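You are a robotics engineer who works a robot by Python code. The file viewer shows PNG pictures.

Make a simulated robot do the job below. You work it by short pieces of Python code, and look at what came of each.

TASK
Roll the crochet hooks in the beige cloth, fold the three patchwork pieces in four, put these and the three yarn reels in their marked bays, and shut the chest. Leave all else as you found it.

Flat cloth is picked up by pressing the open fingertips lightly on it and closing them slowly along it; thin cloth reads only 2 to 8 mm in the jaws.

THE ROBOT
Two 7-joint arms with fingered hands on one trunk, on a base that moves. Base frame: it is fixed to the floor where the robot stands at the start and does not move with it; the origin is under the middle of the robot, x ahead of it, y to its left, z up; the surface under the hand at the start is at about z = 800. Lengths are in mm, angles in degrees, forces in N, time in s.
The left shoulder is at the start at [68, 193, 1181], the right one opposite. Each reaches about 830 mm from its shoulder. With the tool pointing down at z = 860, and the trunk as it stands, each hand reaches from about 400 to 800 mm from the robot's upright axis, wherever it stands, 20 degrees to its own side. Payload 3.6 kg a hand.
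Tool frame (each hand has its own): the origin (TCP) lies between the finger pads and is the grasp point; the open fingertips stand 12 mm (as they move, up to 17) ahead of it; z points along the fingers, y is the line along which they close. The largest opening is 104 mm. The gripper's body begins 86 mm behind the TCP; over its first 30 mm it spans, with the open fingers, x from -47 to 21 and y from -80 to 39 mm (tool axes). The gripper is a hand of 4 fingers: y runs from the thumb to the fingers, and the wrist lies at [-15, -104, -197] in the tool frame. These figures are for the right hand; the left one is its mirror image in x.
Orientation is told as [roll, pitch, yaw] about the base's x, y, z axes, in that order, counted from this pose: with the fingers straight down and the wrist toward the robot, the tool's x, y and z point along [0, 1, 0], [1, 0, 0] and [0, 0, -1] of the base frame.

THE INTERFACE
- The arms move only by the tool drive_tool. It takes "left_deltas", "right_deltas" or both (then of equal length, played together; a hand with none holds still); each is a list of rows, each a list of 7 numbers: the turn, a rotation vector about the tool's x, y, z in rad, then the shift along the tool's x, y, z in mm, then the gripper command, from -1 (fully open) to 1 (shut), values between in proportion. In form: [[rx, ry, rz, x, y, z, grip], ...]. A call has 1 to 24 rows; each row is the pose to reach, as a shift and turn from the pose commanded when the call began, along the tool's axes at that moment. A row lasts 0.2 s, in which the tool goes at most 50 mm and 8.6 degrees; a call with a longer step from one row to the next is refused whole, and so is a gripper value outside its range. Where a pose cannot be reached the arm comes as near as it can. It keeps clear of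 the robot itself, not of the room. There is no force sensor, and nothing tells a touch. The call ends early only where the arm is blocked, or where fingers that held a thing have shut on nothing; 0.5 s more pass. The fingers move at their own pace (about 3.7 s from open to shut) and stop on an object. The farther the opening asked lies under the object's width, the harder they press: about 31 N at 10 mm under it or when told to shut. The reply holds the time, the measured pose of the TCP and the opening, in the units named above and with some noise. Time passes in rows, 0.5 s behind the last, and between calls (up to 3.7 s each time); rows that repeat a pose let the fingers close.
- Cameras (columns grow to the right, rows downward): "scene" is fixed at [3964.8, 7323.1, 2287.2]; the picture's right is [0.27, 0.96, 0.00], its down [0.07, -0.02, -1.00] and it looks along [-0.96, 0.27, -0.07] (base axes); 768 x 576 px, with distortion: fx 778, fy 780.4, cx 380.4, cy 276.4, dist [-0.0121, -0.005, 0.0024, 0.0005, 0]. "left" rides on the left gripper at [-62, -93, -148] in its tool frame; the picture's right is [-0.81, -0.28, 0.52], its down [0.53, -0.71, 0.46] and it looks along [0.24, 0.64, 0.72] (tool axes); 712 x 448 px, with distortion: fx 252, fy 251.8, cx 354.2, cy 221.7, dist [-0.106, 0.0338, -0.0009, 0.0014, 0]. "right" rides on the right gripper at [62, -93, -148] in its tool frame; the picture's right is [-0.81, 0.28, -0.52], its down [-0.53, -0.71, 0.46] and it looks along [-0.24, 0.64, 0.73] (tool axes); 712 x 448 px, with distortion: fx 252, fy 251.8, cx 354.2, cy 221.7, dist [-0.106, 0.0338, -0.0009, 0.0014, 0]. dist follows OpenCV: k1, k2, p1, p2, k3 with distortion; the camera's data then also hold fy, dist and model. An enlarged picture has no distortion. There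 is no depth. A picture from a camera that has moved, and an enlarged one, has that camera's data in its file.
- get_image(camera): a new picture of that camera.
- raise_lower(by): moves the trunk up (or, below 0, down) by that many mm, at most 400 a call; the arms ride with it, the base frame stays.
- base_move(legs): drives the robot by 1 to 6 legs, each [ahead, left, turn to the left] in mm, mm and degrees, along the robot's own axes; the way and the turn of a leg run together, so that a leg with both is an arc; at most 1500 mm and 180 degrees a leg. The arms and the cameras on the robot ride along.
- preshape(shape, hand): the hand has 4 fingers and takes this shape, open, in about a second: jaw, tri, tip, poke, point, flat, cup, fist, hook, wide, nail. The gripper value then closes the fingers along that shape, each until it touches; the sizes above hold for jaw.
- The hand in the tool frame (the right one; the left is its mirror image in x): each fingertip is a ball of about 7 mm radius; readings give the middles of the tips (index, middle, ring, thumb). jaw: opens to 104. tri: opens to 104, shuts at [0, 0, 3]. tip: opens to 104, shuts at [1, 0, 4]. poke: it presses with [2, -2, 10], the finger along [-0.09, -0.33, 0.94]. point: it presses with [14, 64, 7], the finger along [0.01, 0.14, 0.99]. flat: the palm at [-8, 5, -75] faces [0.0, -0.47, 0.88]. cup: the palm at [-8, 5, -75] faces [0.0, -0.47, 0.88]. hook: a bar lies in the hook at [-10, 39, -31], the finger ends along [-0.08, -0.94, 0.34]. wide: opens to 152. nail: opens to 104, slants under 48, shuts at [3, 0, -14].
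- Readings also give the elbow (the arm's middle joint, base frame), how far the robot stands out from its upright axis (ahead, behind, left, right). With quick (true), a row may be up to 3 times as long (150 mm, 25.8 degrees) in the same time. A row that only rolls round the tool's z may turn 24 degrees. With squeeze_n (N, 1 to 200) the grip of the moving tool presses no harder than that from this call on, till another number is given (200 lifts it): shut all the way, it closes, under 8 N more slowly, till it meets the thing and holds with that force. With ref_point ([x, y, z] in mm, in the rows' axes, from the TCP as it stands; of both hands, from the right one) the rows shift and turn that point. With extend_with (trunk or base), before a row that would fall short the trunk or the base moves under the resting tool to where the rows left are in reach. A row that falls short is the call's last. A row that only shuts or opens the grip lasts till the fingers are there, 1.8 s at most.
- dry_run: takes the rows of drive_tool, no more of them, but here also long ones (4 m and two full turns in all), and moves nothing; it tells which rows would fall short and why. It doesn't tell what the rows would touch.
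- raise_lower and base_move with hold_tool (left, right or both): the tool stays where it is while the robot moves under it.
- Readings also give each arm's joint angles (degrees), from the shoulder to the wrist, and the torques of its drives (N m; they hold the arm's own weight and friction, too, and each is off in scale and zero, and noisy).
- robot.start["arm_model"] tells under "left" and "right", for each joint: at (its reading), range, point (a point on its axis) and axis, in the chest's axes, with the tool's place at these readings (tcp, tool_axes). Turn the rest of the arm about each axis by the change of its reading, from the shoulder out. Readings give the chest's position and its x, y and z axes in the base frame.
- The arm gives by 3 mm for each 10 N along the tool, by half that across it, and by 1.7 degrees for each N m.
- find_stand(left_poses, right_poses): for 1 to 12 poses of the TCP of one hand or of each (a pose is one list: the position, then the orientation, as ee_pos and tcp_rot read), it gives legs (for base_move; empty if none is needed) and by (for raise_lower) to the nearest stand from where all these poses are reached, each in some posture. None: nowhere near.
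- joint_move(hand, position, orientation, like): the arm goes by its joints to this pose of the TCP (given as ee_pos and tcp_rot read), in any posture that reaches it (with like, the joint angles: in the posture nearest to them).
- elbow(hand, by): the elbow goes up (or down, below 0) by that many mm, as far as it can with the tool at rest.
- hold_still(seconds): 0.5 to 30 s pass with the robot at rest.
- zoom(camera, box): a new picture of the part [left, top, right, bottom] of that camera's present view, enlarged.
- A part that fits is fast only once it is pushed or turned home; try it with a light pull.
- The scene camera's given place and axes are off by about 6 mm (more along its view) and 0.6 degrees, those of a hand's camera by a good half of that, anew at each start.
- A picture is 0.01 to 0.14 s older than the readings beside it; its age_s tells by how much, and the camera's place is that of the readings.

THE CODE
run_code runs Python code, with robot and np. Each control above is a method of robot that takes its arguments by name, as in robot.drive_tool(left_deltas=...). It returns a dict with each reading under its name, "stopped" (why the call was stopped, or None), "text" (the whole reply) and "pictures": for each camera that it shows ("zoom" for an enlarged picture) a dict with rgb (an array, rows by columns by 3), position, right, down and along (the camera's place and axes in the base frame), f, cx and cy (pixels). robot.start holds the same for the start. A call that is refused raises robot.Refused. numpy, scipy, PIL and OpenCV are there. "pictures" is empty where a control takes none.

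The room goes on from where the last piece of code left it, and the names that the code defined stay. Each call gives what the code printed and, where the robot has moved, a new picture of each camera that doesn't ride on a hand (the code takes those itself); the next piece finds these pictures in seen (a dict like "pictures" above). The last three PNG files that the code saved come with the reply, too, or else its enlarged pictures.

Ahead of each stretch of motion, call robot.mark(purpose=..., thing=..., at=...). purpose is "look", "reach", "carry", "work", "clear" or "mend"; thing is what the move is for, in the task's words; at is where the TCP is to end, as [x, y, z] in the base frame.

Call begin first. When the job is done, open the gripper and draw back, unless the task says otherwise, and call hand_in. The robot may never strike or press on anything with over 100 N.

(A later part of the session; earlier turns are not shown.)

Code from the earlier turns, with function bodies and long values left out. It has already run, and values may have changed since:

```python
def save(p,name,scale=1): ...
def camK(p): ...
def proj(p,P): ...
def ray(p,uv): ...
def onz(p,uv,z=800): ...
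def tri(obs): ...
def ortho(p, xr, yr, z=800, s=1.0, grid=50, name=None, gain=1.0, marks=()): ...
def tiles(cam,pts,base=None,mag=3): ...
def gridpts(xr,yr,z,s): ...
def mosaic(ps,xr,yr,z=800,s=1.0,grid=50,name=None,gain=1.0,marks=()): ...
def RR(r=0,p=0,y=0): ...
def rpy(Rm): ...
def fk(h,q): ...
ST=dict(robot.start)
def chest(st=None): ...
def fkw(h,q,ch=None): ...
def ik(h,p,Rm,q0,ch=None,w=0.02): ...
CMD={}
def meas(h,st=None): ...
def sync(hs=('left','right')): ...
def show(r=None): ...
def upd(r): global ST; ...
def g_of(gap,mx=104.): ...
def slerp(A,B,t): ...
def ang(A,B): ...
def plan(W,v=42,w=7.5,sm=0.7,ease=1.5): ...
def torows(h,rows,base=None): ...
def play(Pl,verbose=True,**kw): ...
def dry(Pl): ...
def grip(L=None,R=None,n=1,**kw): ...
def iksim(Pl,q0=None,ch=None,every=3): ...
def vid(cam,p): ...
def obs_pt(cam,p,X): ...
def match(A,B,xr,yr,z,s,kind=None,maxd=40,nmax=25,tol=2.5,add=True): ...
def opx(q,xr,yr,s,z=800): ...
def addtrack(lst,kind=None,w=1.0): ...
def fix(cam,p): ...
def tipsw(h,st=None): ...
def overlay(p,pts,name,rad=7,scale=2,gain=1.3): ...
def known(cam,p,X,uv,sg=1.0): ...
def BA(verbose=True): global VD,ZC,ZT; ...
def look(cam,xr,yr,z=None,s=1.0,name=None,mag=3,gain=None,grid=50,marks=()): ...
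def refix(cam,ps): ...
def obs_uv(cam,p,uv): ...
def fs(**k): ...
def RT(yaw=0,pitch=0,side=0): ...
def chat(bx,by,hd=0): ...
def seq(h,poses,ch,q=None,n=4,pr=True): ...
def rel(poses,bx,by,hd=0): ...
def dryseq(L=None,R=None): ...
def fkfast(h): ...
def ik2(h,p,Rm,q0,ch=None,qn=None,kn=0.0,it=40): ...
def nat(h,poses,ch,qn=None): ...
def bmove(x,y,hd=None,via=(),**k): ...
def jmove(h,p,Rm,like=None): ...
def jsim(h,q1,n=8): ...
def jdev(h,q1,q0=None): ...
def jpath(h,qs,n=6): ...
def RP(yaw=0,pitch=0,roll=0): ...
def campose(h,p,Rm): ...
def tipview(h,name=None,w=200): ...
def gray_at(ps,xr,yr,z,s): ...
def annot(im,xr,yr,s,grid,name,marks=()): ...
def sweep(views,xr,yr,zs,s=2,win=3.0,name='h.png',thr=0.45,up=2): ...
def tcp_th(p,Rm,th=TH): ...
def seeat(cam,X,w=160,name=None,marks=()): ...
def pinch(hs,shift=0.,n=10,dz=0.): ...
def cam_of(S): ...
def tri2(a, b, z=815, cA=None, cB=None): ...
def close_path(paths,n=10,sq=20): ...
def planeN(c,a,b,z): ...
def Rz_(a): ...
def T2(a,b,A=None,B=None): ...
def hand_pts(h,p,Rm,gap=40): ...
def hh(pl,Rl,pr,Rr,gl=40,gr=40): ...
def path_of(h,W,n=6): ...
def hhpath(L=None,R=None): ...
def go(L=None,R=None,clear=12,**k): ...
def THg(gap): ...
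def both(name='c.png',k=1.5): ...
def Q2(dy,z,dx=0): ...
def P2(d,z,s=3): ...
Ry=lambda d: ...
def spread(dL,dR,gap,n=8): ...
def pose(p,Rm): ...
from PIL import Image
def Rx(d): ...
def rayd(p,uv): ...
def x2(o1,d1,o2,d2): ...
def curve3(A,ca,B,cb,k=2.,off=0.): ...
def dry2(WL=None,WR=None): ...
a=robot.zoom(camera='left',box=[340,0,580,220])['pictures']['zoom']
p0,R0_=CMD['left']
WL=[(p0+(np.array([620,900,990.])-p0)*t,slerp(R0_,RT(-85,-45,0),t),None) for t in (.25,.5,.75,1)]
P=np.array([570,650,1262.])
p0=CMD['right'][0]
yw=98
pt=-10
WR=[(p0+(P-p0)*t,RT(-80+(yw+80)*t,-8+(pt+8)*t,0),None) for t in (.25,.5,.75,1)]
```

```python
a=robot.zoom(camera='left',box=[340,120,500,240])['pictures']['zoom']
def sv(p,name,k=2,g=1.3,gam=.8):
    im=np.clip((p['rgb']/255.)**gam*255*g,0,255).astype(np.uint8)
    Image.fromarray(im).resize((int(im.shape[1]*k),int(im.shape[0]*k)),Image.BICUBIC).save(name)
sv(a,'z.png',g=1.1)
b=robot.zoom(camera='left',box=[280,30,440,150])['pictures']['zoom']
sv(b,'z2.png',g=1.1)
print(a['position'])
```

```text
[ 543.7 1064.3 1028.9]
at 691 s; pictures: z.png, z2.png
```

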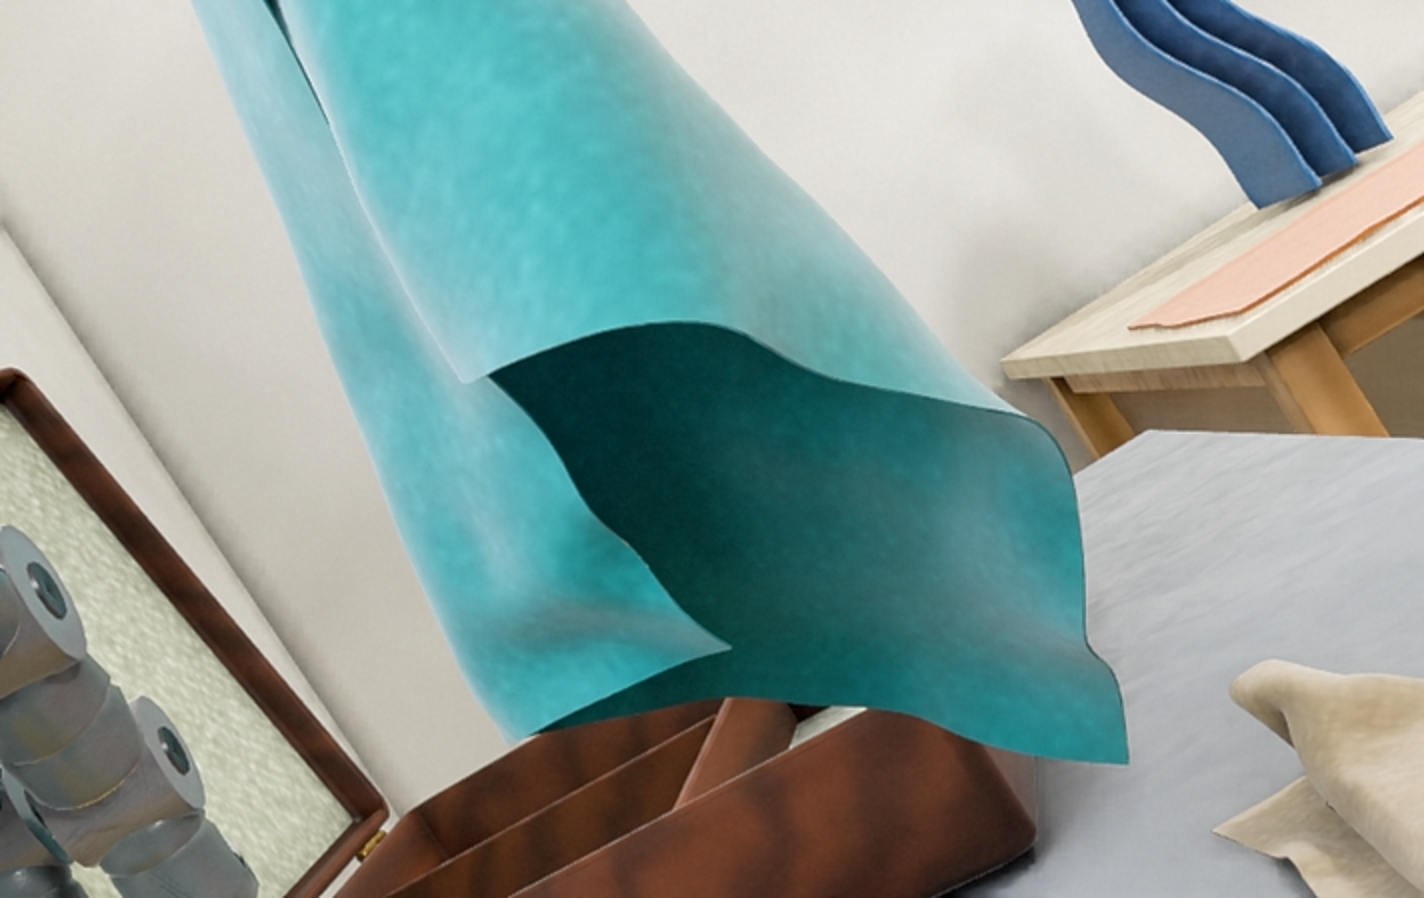

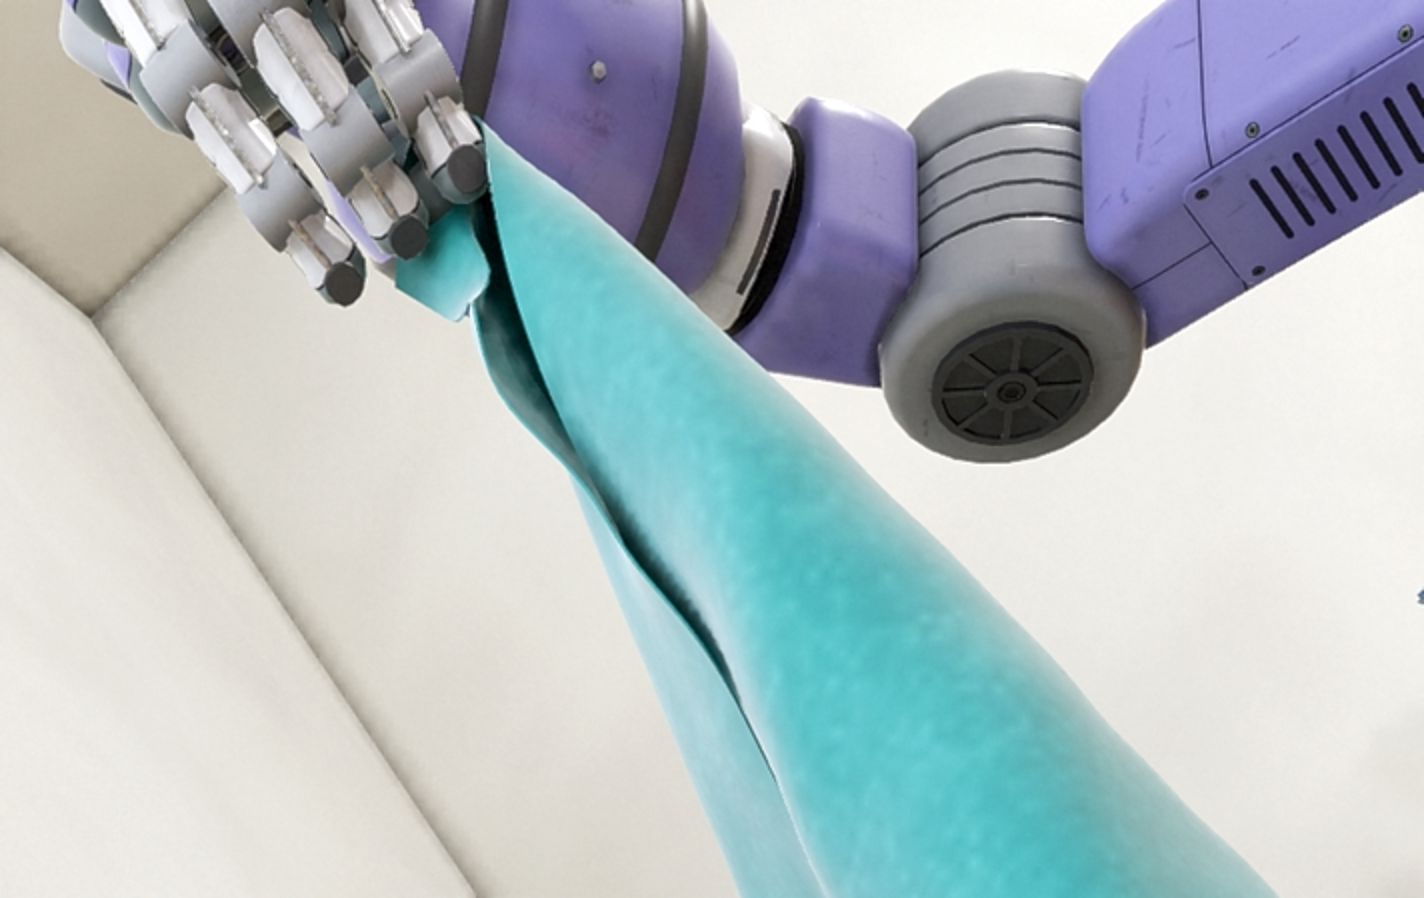

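```python
V1=a
TCP=CMD['right'][0]
for nm,uv in dict(B=[465,383],D=[731,649],C=[1128,765],e1=[690,322],e2=[1030,418],v=[530,735]).items():
    o,d=rayd(V1,np.array(uv)/2.)
    print(nm,[tuple(np.round(o+d*(y-o[1])/d[1])) for y in (720,680,640,600)])
```

```text
B [(np.float64(582.0), np.float64(720.0), np.float64(1043.0)), (np.float64(586.0), np.float64(680.0), np.float64(1045.0)), (np.float64(591.0), np.float64(640.0), np.float64(1046.0)), (np.float64(595.0), np.float64(600.0), np.float64(1048.0))]
D [(np.float64(568.0), np.float64(720.0), np.float64(974.0)), (np.float64(571.0), np.float64(680.0), np.float64(968.0)), (np.float64(574.0), np.float64(640.0), np.float64(962.0)), (np.float64(577.0), np.float64(600.0), np.float64(955.0))]
C [(np.float64(522.0), np.float64(720.0), np.float64(919.0)), (np.float64(519.0), np.float64(680.0), np.float64(907.0)), (np.float64(517.0), np.float64(640.0), np.float64(894.0)), (np.float64(514.0), np.float64(600.0), np.float64(881.0))]
e1 [(np.float64(543.0), np.float64(720.0), np.float64(1029.0)), (np.float64(543.0), np.float64(680.0), np.float64(1029.0)), (np.float64(542.0), np.float64(640.0), np.float64(1029.0)), (np.float64(542.0), np.float64(600.0), np.float64(1029.0))]
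e2 [(np.float64(505.0), np.float64(720.0), np.float64(982.0)), (np.float64(500.0), np.float64(680.0), np.float64(976.0)), (np.float64(495.0), np.float64(640.0), np.float64(971.0)), (np.float64(491.0), np.float64(600.0), np.float64(965.0))]
v [(np.float64(608.0), np.float64(720.0), np.float64(980.0)), (np.float64(616.0), np.float64(680.0), np.float64(975.0)), (np.float64(623.0), np.float64(640.0), np.float64(969.0)), (np.float64(631.0), np.float64(600.0), np.float64(964.0))]
at 691 s; pictures: none, as the robot has not moved
```

```python
def frame(z,y):
    z=np.array(z,float); z/=np.linalg.norm(z); y=np.array(y,float); y-=z*(y@z); y/=np.linalg.norm(y)
    return np.c_[np.cross(y,z),y,z]
def PU(az,el):
    # fingers point along azimuth az (deg), el up; fingers' side is below/ahead
    h=np.array([np.cos(np.radians(az)),np.sin(np.radians(az)),0]); u=np.array([0,0,1.])
    c,s=np.cos(np.radians(el)),np.sin(np.radians(el))
    return frame(c*h+s*u, s*h-c*u)
print(robot.start['arm_model']['left'] if False else [j['range'] for j in robot.start['arm_model']['left']['joints']] if 'joints' in robot.start['arm_model']['left'] else robot.start['arm_model']['left'].keys())
Rmid=frame([0.1,-1,0],[1,0.1,0])
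for az in (-90,-100,-75):
    Rp=PU(az,48)
    print(az,ang(CMD['left'][1],Rp))
    W=[(np.array([600,850,1000.]),slerp(CMD['left'][1],Rmid,.5),None),(np.array([585,800,1005.]),Rmid,None),(np.array([575,775,1005.]),slerp(Rmid,Rp,.5),None),(np.array([570,755,1005.]),slerp(Rmid,Rp,.85),None)]
    dry2(W)
    print(nat('left',[(w[0],w[1]) for w in W]+[(np.array([570,690,1060.]),Rp)],chest()))
```

```text
dict_keys(['at', 'range', 'point', 'axis', 'slides', 'tcp', 'tool_axes'])
-90 179.8691567570888
left hand would fall short: row 4 (row 4: joint 3, 7 at its end (1 is at the shoulder); short by 10.0 mm and 21.0 degrees; another posture of the arm reaches the last pose; with extend_with the robot looks for a place from which the rows are in reach)
left [600, 850, 1000] [-62.0, -38.0, -23.0] [50, 11, 18, 88, 97, -88, -22] 0.0 elb [294. 963. 912.]
left [585, 800, 1005] [-90.0, 0.0, 6.0] [31, 7, 11, 114, 80, -62, 33] 0.0 elb [201. 933. 876.]
left [575, 775, 1005] [-119.0, 38.0, -27.0] [39, 12, 5, 102, 92, -80, 72] 0.0 elb [243. 955. 889.]
left [570, 755, 1005] [-161.0, 46.0, -71.0] [43, 12, -1, 91, 107, -86, 93] 0.0 elb [262. 956. 896.]
left [570, 690, 1060] [180.0, 42.0, -90.0] [46, 8, -9, 96, 109, -79, 111] 0.0 elb [280. 930. 898.]
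[ 45.84445087   7.84989159  -8.91514158  95.50340874 108.5203941
 -78.94424224 111.35719692]
-100 179.60846539060546
left hand would fall short: row 4 (row 4: joint 3, 7 at its end (1 is at the shoulder); short by 15.0 mm and 31.0 degrees; another posture of the arm reaches the last pose; with extend_with the robot looks for a place from which the rows are in reach)
left [600, 850, 1000] [-62.0, -38.0, -23.0] [50, 11, 18, 88, 97, -88, -22] 0.0 elb [294. 963. 912.]
left [585, 800, 1005] [-90.0, 0.0, 6.0] [31, 7, 11, 114, 80, -62, 33] 0.0 elb [201. 933. 876.]
left [575, 775, 1005] [-117.0, 39.0, -30.0] [43, 13, 4, 98, 94, -84, 72] 0.0 elb [262. 964. 898.]
left [570, 755, 1005] [-162.0, 47.0, -80.0] [49, 12, -3, 82, 108, -95, 92] 0.0 elb [293. 958. 910.]
left [570, 690, 1060] [-180.0, 42.0, -100.0] [52, 8, -10, 86, 113, -89, 110] 0.0 elb [312. 929. 914.]
[ 52.48705169   7.53747015 -10.38571467  85.64916226 113.11580716
 -88.77654494 109.564299  ]
-75 179.73856241173334
every row is in reach
left [600, 850, 1000] [-62.0, -38.0, -23.0] [50, 11, 18, 88, 97, -88, -22] 0.0 elb [294. 963. 912.]
left [585, 800, 1005] [-90.0, 0.0, 6.0] [31, 7, 11, 114, 80, -62, 33] 0.0 elb [201. 933. 876.]
left [575, 775, 1005] [-121.0, 35.0, -20.0] [34, 8, 7, 107, 90, -73, 71] 0.0 elb [217. 936. 879.]
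left [570, 755, 1005] [-161.0, 45.0, -58.0] [34, 9, 2, 101, 101, -74, 94] 0.0 elb [217. 937. 879.]
left [570, 690, 1060] [180.0, 42.0, -75.0] [36, 3, -5, 108, 96, -68, 115] 0.0 elb [232. 904. 879.]
[ 36.07674598   3.24691992  -5.26241951 108.26065093  96.14190715
 -68.32652414 114.7976282 ]
at 691 s; pictures: scene
```

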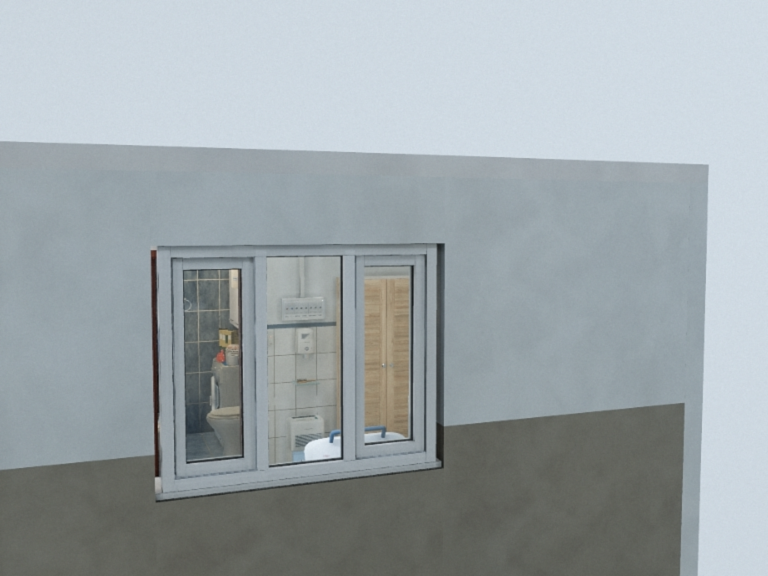

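```python
print(robot.start['arm_model']['left']['range'])
W=[(np.array([600,850,1000.]),slerp(CMD['left'][1],Rmid,.5),None),(np.array([585,800,1005.]),Rmid,g_of(34))]
r=dry2(W)
robot.mark(purpose='reach',thing='teal patchwork piece',at=[570,690,1060])
go(L=W,v=32,w=8)
show()
both('cur.png',1.4)
```

```text
[[-66.0, 170.0], [-23.0, 147.0], [-147.0, 147.0], [2.0, 144.0], [-164.0, 164.0], [-115.0, 115.0], [-172.0, 172.0]]
every row is in reach
NOTE ["left joints allow a turn about the tool's z of: [340.0, -30.0]"]
left rows 14 at [ 584.5  800.4 1005.2] [-90.0, -0.2, 5.4] err [-0.5  0.4  0.2] 0.4 gap 35.1 q [76, 67, -79, 114, 61, 18, 92]
t 694.0 stopped None base [97.6, 691.9, 3.0] chest [146.7, 692.3, 1191.7] bow 26.9
  left [584.5, 800.4, 1005.2] [-90.0, -0.2, 5.4] gap 35.1 jaw q [76.0, 66.7, -78.9, 113.9, 61.4, 17.6, 92.5] elb [258.0, 1166.0, 1089.0]
  right [569.8, 650.6, 1262.0] [0.0, -10.2, 97.9] gap 1.9 jaw q [131.9, 35.6, -63.7, 79.3, 129.1, -89.5, -35.5] elb [438.0, 353.0, 1264.0]
at 694 s; pictures: scene, cur.png
```

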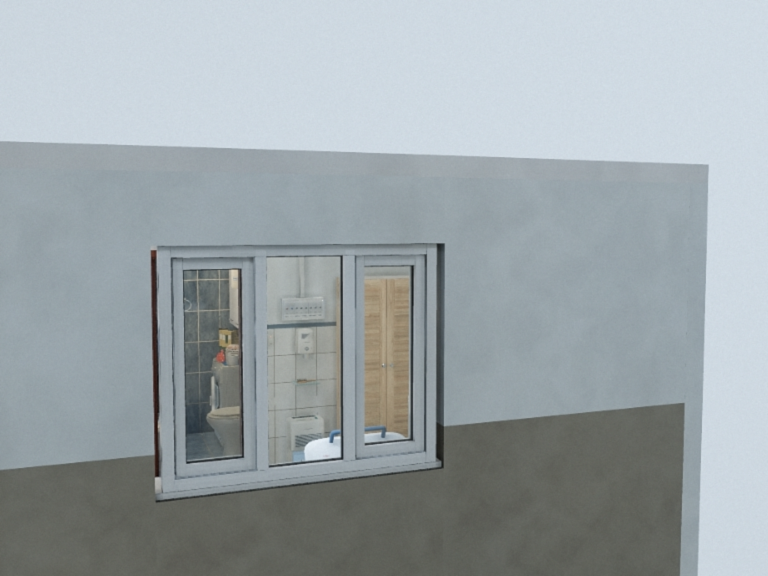

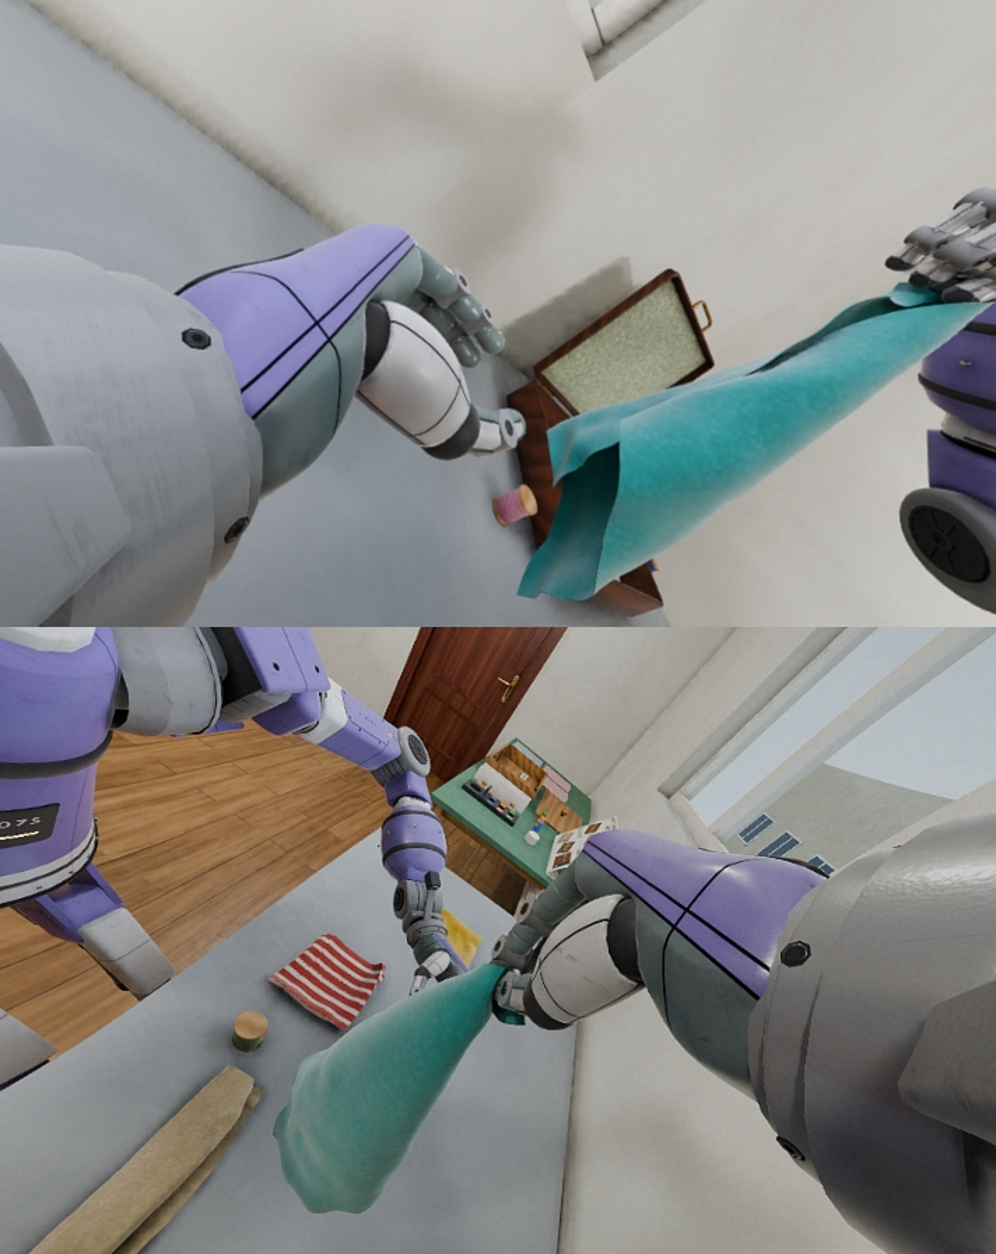

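```python
V2=robot.zoom(camera='left',box=[340,260,560,440])['pictures']['zoom']
sv(V2,'z.png',g=1.1); print(V2['position'])
```

```text
[ 478.9  939.5 1067.4]
at 694 s; pictures: z.png
```

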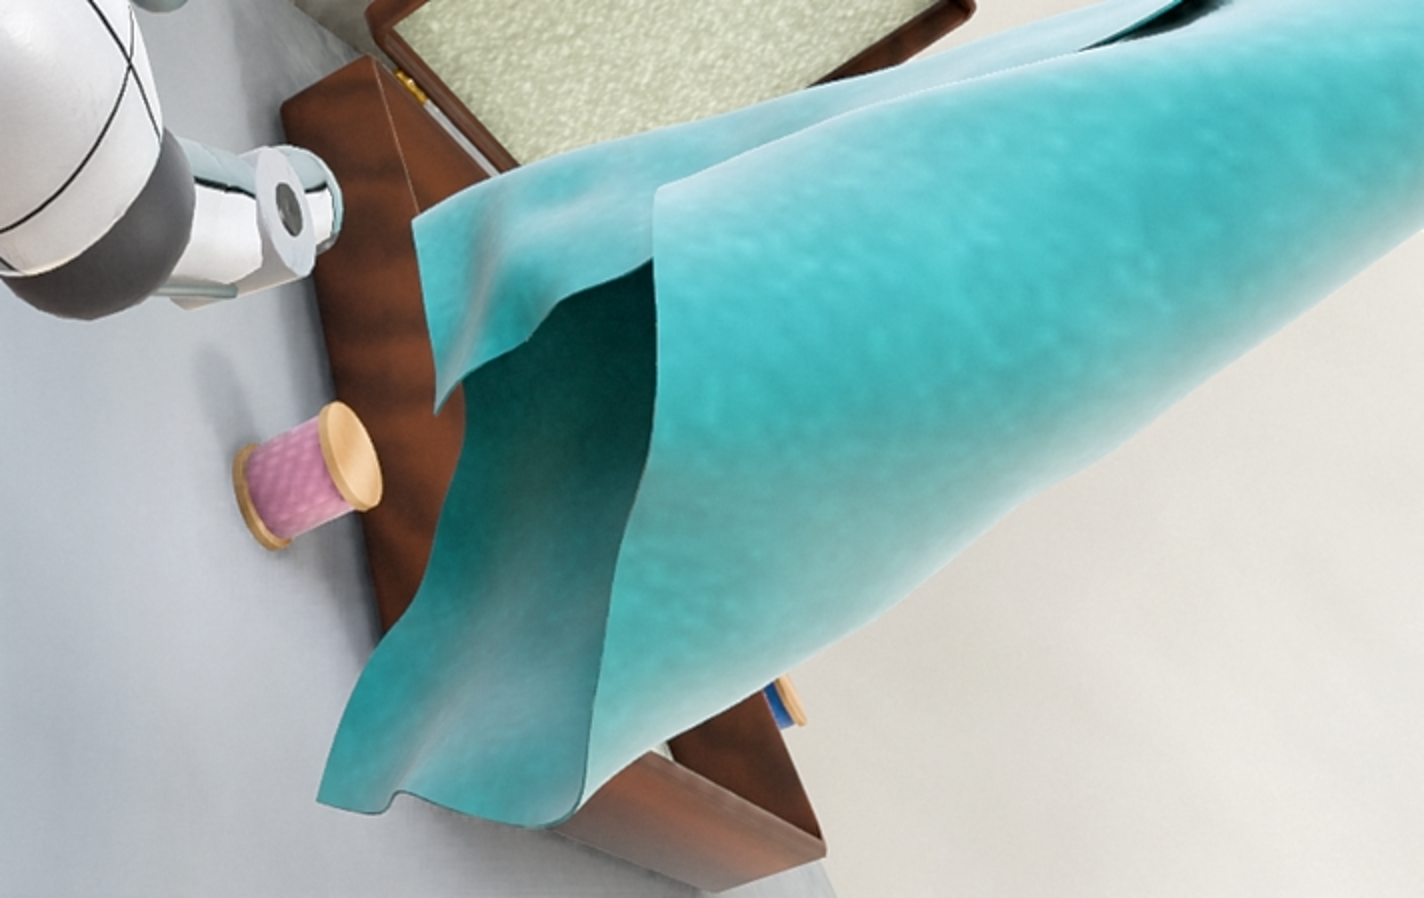

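```python
for nm,u1,u2 in (('B',[465,383],[657,187]),('D',[731,649],[436,415]),('C',[1128,765],[316,800])):
    P,e=x2(*rayd(V1,np.array(u1)/2.),*rayd(V2,np.array(u2)/2.)); print(nm,np.round(P,1),round(e,1))
EB=curve3(V1,[(490,374),(530,357),(580,338),(630,325),(690,321),(750,338),(830,378),(920,396),(1030,418)],V2,[(657,187),(653,220),(654,280),(658,380),(648,460),(622,550),(602,660),(588,760),(578,812),(545,828)])
ED=curve3(V1,[(700,625),(650,565),(600,515),(550,440),(500,385)],V2,[(436,415),(462,380),(525,343),(560,300),(620,278),(652,258)])
EA=curve3(V1,[(440,345),(400,280),(360,200),(330,125)],V2,[(657,187),(750,155),(850,112),(950,85),(1080,50)])
```

```text
B [ 583.7  686.9 1041.5] 6.9
D [571.2 655.6 962.6] 4.2
C [514.5 622.7 887.6] 2.2
(490, 374) [657. 187.] [ 578.4  697.6 1041.2] 3.4
(530, 357) [656. 196.] [ 569.8  713.2 1040.5] -0.0
(580, 338) [653. 236.] [ 559.9  722.5 1037.7] 0.1
(630, 325) [654. 283.] [ 551.4  725.9 1034.5] 0.1
(690, 321) [657. 348.] [ 542.6  722.8 1029.1] -0.1
(750, 338) [653. 423.] [ 535.5  710.6 1020.4] -0.1
(830, 378) [631. 520.] [ 527.   692.5 1005. ] -0.2
(920, 396) [609. 623.] [514.9 686.9 992.2] 0.1
(1030, 418) [589. 755.] [499.4 675.3 975.7] 0.0
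(700, 625) [470. 375.] [575.5 653.3 972.1] 0.1
(650, 565) [529. 338.] [577.4 652.5 989.3] -0.0
(600, 515) [573. 295.] [ 580.   657.7 1005.1] -0.1
(550, 440) [648. 260.] [ 580.2  655.9 1024.8] 0.0
(500, 385) [652. 258.] [ 576.7  677.3 1034.6] 13.9
(440, 345) [736. 160.] [ 587.5  667.  1055.1] 0.1
(400, 280) [806. 131.] [ 587.2  664.3 1071.6] 0.0
(360, 200) [893. 100.] [ 585.1  663.2 1090.6] -0.1
(330, 125) [976.  78.] [ 581.7  662.5 1107.3] -0.1
at 694 s; pictures: none, as the robot has not moved
```

```python
q0=np.array(ST['left_joint angles'],float)
for az,el in ((-95,48),(-105,48),(-115,48)):
    Rp=PU(az,el); Pg=np.array([560,690,1060.]); Ps=Pg-Rp[:,2]*75
    for qn in ([46,8,-9,96,109,-79,111],[60,30,-35,96,120,-60,120]):
        r=ik2('left',Ps,Rp,np.array(qn,float)); q1=r[0] if isinstance(r,tuple) else r
        r2=ik2('left',Pg,Rp,np.array(q1,float)); q2=r2[0] if isinstance(r2,tuple) else r2
        print(az,np.round(Ps),np.round(q1),np.round(q2), r[1:] if isinstance(r,tuple) else '')
jsim('left',q1)
```

```text
-95 [ 564.  740. 1004.] [ 46.  12.  -7.  83. 115. -91. 101.] [ 47.   9. -10.  93. 112. -83. 111.] (0.0004259340214102859, array([279.26325724, 954.63325216, 903.49868047]))
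-95 [ 564.  740. 1004.] [ 51.  26. -27.  83. 134. -77.  92.] [ 53.  25. -29.  93. 130. -67. 101.] (6.685652201356154e-05, array([ 286.80109751, 1019.86289392,  932.20136838]))
-105 [ 573.  738. 1004.] [  56.   12.  -11.   69.  118. -101.   98.] [ 54.   9. -13.  83. 116. -92. 109.] (0.015254427987727578, array([323.37731208, 952.53037867, 927.14243069]))
-105 [ 573.  738. 1004.] [ 60.  23. -31.  69. 135. -90.  90.] [ 60.  22. -32.  83. 134. -79. 100.] (0.00020035389870026938, array([ 329.90309954, 1001.98541172,  950.33505814]))
-115 [ 581.  735. 1004.] [  66.   10.  -16.   52.  119. -111.   93.] [  61.    7.  -16.   72.  120. -102.  107.] (0.002920077630637226, array([368.75064542, 940.74951003, 960.46444382]))
-115 [ 581.  735. 1004.] [  70.   17.  -35.   52.  135. -104.   87.] [ 67.  18. -35.  72. 136. -91.  99.] (0.023518488562159823, array([374.04711155, 973.711677  , 976.86783843]))
0.0 [ 584.  800. 1005.] wrist [462. 987. 990.] elb [ 258. 1166. 1089.]
0.12 [640. 808. 966.] wrist [501. 981. 990.] elb [ 280. 1150. 1071.]
0.25 [675. 810. 931.] wrist [536. 975. 991.] elb [ 300. 1131. 1053.]
0.38 [687. 802. 905.] wrist [568. 970. 991.] elb [ 318. 1109. 1037.]
0.5 [682. 783. 892.] wrist [595. 965. 989.] elb [ 334. 1086. 1022.]
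0.62 [663. 757. 898.] wrist [618. 960. 982.] elb [ 348. 1060. 1008.]
0.75 [636. 735. 924.] wrist [636. 954. 970.] elb [ 359. 1032.  996.]
0.88 [608. 725. 963.] wrist [649. 945. 952.] elb [ 368. 1004.  985.]
1.0 [ 581.  735. 1004.] wrist [656. 932. 928.] elb [374. 974. 977.]
at 694 s; pictures: none, as the robot has not moved
```

```python
WR=[(CMD['right'][0],RT(120,-10,0),None)]
if dry2(None,WR):
    go(R=WR,w=4)
    Rp=PU(-105,48); Ps=np.array([562,750,998.])
    q1=ik2('left',Ps,Rp,np.array([57,16,-20,70,124,-96,95.]))[0]; print(np.round(q1))
    jmove('left',Ps,Rp,like=list(map(float,q1)))
    show()
    both('cur.png',1.4)
    V3=seeat('left',[552,690,1040],w=220,name='z.png')
```

```text
every row is in reach
NOTE ["right joints allow a turn about the tool's z of: [190.0, -20.0]"]
right rows 7 at [ 570.   650.2 1262.2] [0.3, -9.9, 119.7] err [0.  0.2 0.2] 0.4 gap 1.9 q [132, 26, -63, 63, 135, -106, -55]
[ 55.  18. -18.  71. 126. -97.  95.]
Traceback (most recent call last):
  File "code256", line 6, in <module>
    jmove('left',Ps,Rp,like=list(map(float,q1)))
    ~~~~~^^^^^^^^^^^^^^^^^^^^^^^^^^^^^^^^^^^^^^^
  File "code20", line 15, in jmove
    r=upd(robot.joint_move(hand=h,position=[float(x) for x in p],orientation=[float(x) for x in rpy(Rm)],**k));CMD[h]=(np.array(p,float),Rm);show();return r
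          ~~~~~~~~~~~~~~~~^^^^^^^^^^^^^^^^^^^^^^^^^^^^^^^^^^^^^^^^^^^^^^^^^^^^^^^^^^^^^^^^^^^^^^^^^^^^^^^^^^^
Refused: it found no way there; nothing moved
at 696 s; pictures: scene
```

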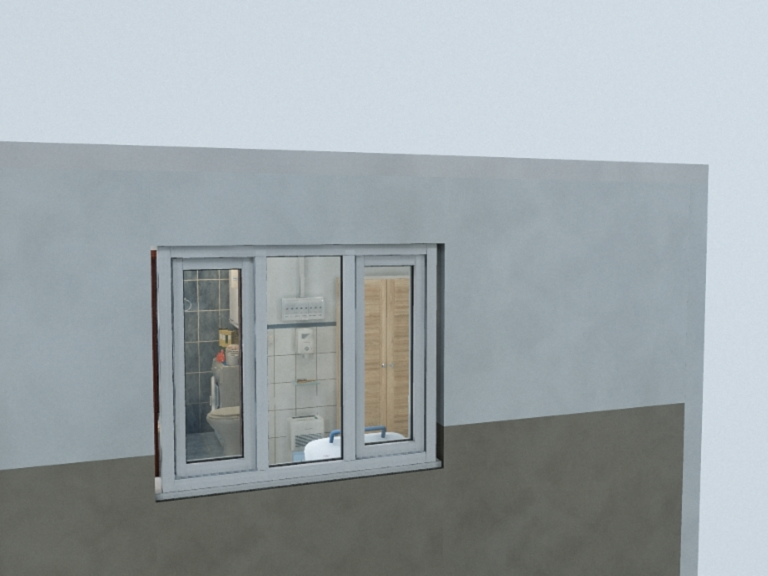

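```python
p0,R0_=CMD['left']
Rp=PU(-105,48); Pg=Ps+Rp[:,2]*75
W=[(p0+(Ps-p0)*t,slerp(R0_,Rp,t),None) for t in (.33,.66,1)]
dry2(W+[(Pg,Rp,None)])
Rv=frame([0.05,-.77,.64],[1,0,0])
W=[(np.array([585,790,1005.]),Rv,None),(np.array([570,770,1000.]),slerp(Rv,Rp,.5),None),(Ps,Rp,None)]
dry2(W+[(Pg,Rp,None)])
```

```text
left hand would fall short: row 2, 3, 4 (row 2: joint 3, 7 at its end (1 is at the shoulder); short by 4.0 mm and 11.0 degrees; another posture of the arm reaches the last pose; with extend_with the robot looks for a place from which the rows are in reach)
left hand would fall short: row 3, 4 (row 3: joint 3, 7 at its end (1 is at the shoulder); short by 15.0 mm and 40.0 degrees; another posture of the arm reaches the last pose; with extend_with the robot looks for a place from which the rows are in reach)
at 697 s; pictures: scene
```

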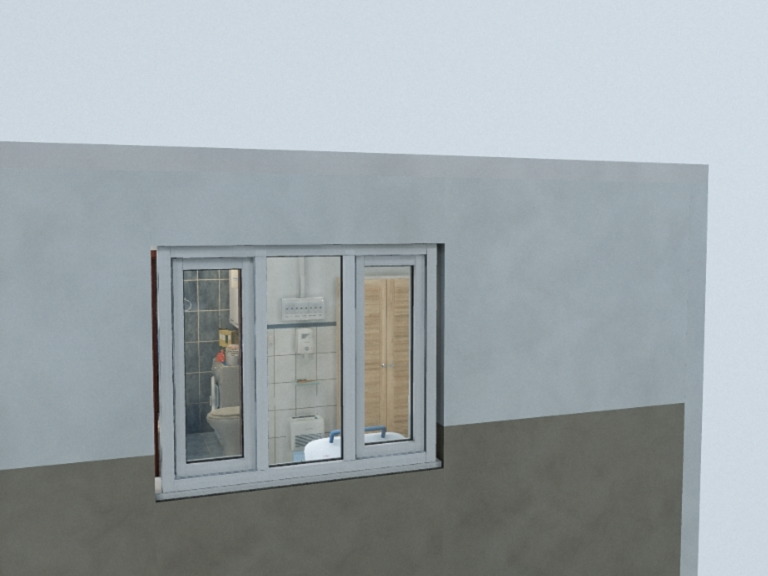

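```python
r=upd(robot.elbow(hand='left',by=-170)); show()
p0,R0_=CMD['left']
W=[(p0+(Ps-p0)*t,slerp(R0_,Rp,t),None) for t in (.33,.66,1)]
dry2(W+[(Pg,Rp,None)])
```

```text
t 699.6 stopped None base [97.6, 691.9, 3.0] chest [147.0, 692.3, 1190.5] bow 27.0
  left [585.0, 800.2, 1004.5] [-90.0, 0.0, 5.7] gap 35.1 jaw q [45.0, 57.8, -38.8, 114.2, -24.1, 9.7, 169.1] elb [220.0, 1143.0, 1016.0]
  right [569.8, 650.0, 1262.4] [0.2, -9.9, 120.1] gap 1.9 jaw q [132.1, 25.4, -62.7, 62.3, 135.0, -106.4, -55.3] elb [459.0, 405.0, 1271.0]
left hand would fall short: row 2, 3, 4 (row 2: joint 3, 7 at its end (1 is at the shoulder); short by 4.0 mm and 11.0 degrees; another posture of the arm reaches the last pose; with extend_with the robot looks for a place from which the rows are in reach)
at 700 s; pictures: scene
```

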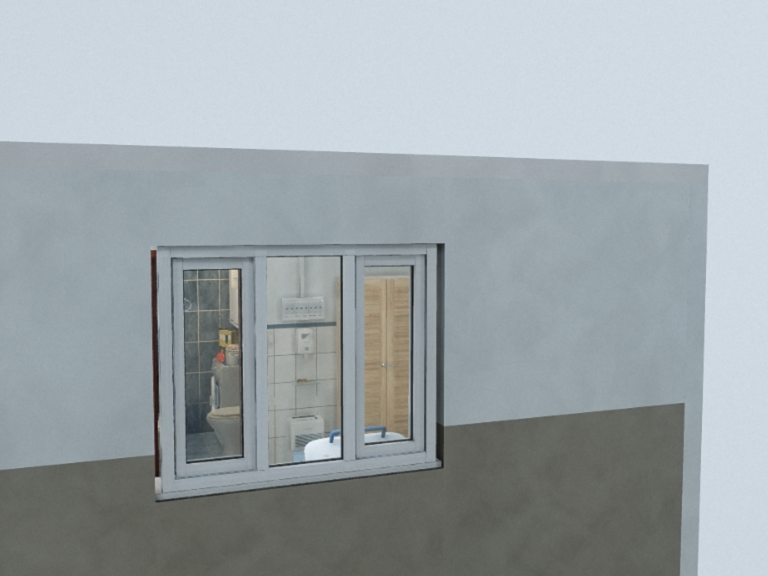

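```python
jsim('left',q1)
for t in (0.3,0.5,0.7):
    Rm_=slerp(R0_,Rp,t); Pm_=p0+(Ps-p0)*t+[0,15,0]
    qm=ik2('left',Pm_,Rm_,np.array([45,25,-18,100,110,-55,55.]))[0]; print(t,np.round(qm)); jsim('left',qm,n=5)
```

```text
0.0 [ 585.  800. 1004.] wrist [461. 986. 989.] elb [ 220. 1143. 1016.]
0.12 [ 658.  848. 1002.] wrist [484. 988. 985.] elb [ 232. 1128.  998.]
0.25 [707. 891. 966.] wrist [506. 989. 979.] elb [ 244. 1111.  982.]
0.38 [725. 907. 911.] wrist [526. 989. 972.] elb [ 256. 1092.  969.]
0.5 [715. 887. 861.] wrist [544. 987. 965.] elb [ 268. 1072.  957.]
0.62 [685. 838. 839.] wrist [561. 984. 955.] elb [ 280. 1051.  947.]
0.75 [643. 782. 861.] wrist [576. 978. 945.] elb [ 292. 1029.  939.]
0.88 [600. 746. 920.] wrist [590. 969. 932.] elb [ 303. 1006.  933.]
1.0 [562. 750. 996.] wrist [601. 956. 919.] elb [313. 982. 929.]
0.3 [ 40.  36. -12. 104. 108. -55.  54.]
0.0 [ 585.  800. 1004.] wrist [461. 986. 989.] elb [ 220. 1143. 1016.]
0.2 [ 644.  841. 1016.] wrist [475. 987. 995.] elb [ 224. 1131.  999.]
0.4 [675. 869. 991.] wrist [ 487.  989. 1000.] elb [ 227. 1117.  982.]
0.6 [670. 862. 959.] wrist [ 496.  995. 1003.] elb [ 229. 1102.  967.]
0.8 [634. 827. 957.] wrist [ 503. 1003. 1003.] elb [ 230. 1086.  952.]
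1.0 [ 578.  800. 1003.] wrist [ 508. 1012. 1001.] elb [ 231. 1069.  939.]
0.5 [ 47.  35. -17.  95. 116. -67.  64.]
0.0 [ 585.  800. 1004.] wrist [461. 986. 989.] elb [ 220. 1143. 1016.]
0.2 [ 658.  852. 1007.] wrist [482. 989. 993.] elb [ 229. 1130.  999.]
0.4 [692. 883. 967.] wrist [500. 994. 995.] elb [ 237. 1115.  984.]
0.6 [681. 866. 926.] wrist [516. 999. 996.] elb [ 245. 1099.  970.]
0.8 [636. 818. 933.] wrist [ 530. 1005.  995.] elb [ 253. 1082.  958.]
1.0 [ 573.  790. 1001.] wrist [ 542. 1011.  992.] elb [ 261. 1064.  947.]
0.7 [ 53.  32. -23.  85. 124. -78.  74.]
0.0 [ 585.  800. 1004.] wrist [461. 986. 989.] elb [ 220. 1143. 1016.]
0.2 [670. 862. 995.] wrist [488. 991. 988.] elb [ 233. 1128.  999.]
0.4 [705. 894. 936.] wrist [512. 995. 986.] elb [ 247. 1110.  983.]
0.6 [686. 865. 887.] wrist [534. 999. 983.] elb [ 260. 1092.  970.]
0.8 [631. 803. 908.] wrist [ 555. 1001.  977.] elb [ 274. 1072.  959.]
1.0 [ 569.  780. 1000.] wrist [ 573. 1002.  970.] elb [ 288. 1050.  950.]
at 700 s; pictures: none, as the robot has not moved
```

```python
t=0.25
Rm_=slerp(R0_,Rp,t); Pm_=p0+(Ps-p0)*t+[0,5,0]
qm=ik2('left',Pm_,Rm_,np.array([42,38,-18,104,112,-48,48.]))[0]; print(np.round(qm))
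jmove('left',Pm_,Rm_,like=list(map(float,qm)))
W=[(Pm_+(Ps-Pm_)*t,slerp(Rm_,Rp,t),None) for t in (.5,1)]
if dry2(W+[(Pg,Rp,None)]):
    go(L=W,w=8)
    show()
    both('cur.png',1.4)
    V3=seeat('left',[552,690,1040],w=220,name='z.png')
```

```text
[ 40.  41. -17. 107. 110. -45.  50.]
t 703.4 stopped None base [97.6, 691.9, 3.0] chest [146.8, 692.2, 1191.2] bow 27.0
  left [578.4, 792.3, 1003.0] [-98.7, 22.1, -9.6] gap 35.1 jaw q [41.3, 43.7, -20.5, 106.7, 113.3, -42.2, 47.9] elb [228.0, 1098.0, 964.0]
  right [569.9, 650.0, 1262.3] [0.2, -9.9, 120.1] gap 1.9 jaw q [132.0, 25.5, -62.8, 62.4, 135.0, -106.3, -55.3] elb [459.0, 404.0, 1271.0]
every row is in reach
NOTE ["left joints allow a turn about the tool's z of: [170.0, -40.0]"]
left rows 12 at [562.2 749.9 998.7] [179.9, 42.1, -105.0] err [ 0.2 -0.1  0.7] 0.1 gap 35.1 q [61, 29, -40, 71, 143, -87, 86]
t 706.2 stopped None base [97.6, 691.9, 3.0] chest [146.8, 692.2, 1191.4] bow 27.0
  left [562.2, 749.9, 998.7] [179.9, 42.1, -105.0] gap 35.1 jaw q [61.2, 29.2, -39.5, 71.2, 143.3, -86.9, 85.7] elb [325.0, 1030.0, 962.0]
  right [569.9, 650.0, 1262.2] [0.2, -9.8, 120.1] gap 1.9 jaw q [131.9, 25.5, -62.8, 62.4, 135.0, -106.3, -55.3] elb [459.0, 404.0, 1271.0]
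at 706 s; pictures: scene, cur.png, z.png
```

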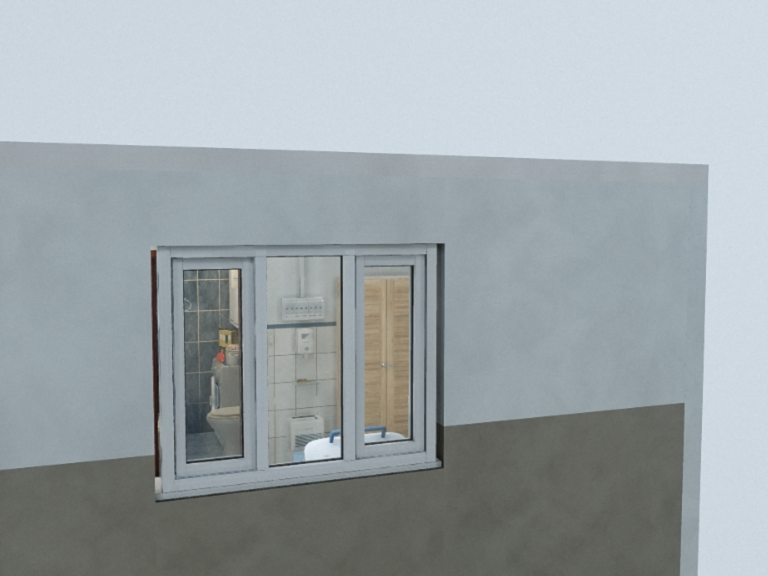

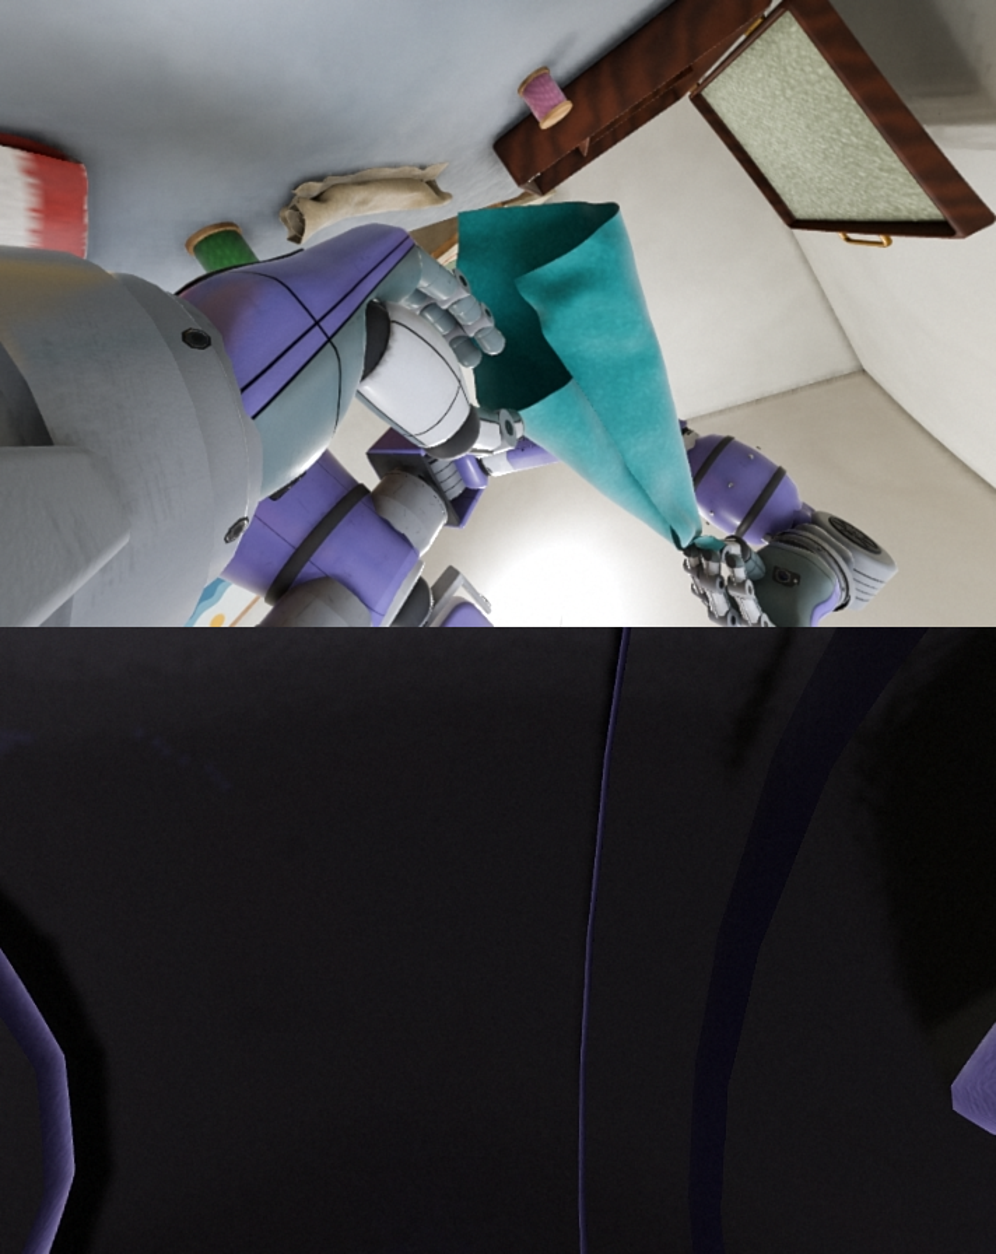

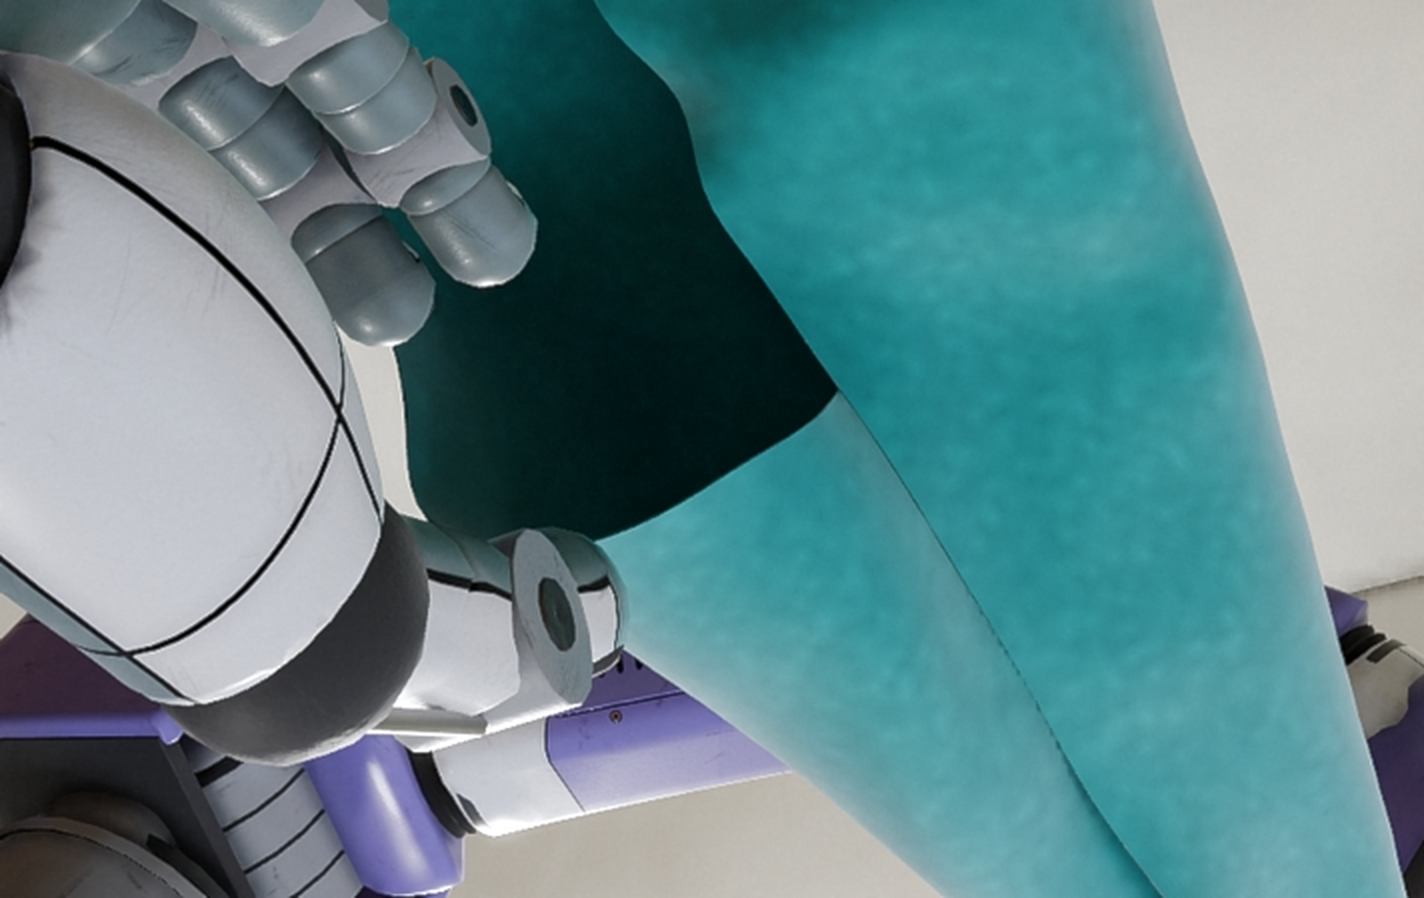

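```python
print(ST['right_joint torques'])
WR=[(np.array([560,650,1300.]),RT(92,-12,0),None)]
if dry2(None,WR):
    robot.mark(purpose='reach',thing='teal patchwork piece',at=[580,660,1020])
    go(R=WR,w=5,v=15)
    show(); print(ST['right_joint torques'])
    both('cur.png',1.4)
    V4=seeat('left',[575,655,1020],w=220,name='z.png')
```

```text
[15.84, -0.7, 5.35, 0.74, 0.69, 0.49, 0.02]
every row is in reach
NOTE ["right joints allow a turn about the tool's z of: [150.0, -50.0]"]
right rows 8 at [ 559.5  651.4 1300.5] [-0.1, -12.2, 92.1] err [-0.5  1.4  0.5] 0.2 gap 1.6 q [137, 37, -64, 80, 130, -87, -29]
t 708.1 stopped None base [97.6, 691.9, 3.0] chest [146.7, 692.4, 1191.3] bow 27.0
  left [561.9, 749.9, 998.5] [-179.9, 42.1, -104.9] gap 35.1 jaw q [61.2, 29.2, -39.5, 71.3, 143.2, -86.8, 85.7] elb [325.0, 1030.0, 962.0]
  right [559.5, 651.4, 1300.5] [-0.1, -12.2, 92.1] gap 1.6 jaw q [136.8, 36.8, -64.0, 79.9, 129.9, -87.2, -28.6] elb [428.0, 347.0, 1284.0]
[13.74, -1.0, 6.52, -0.63, 0.44, 0.85, 0.02]
at 710 s; pictures: scene, cur.png, z.png
```

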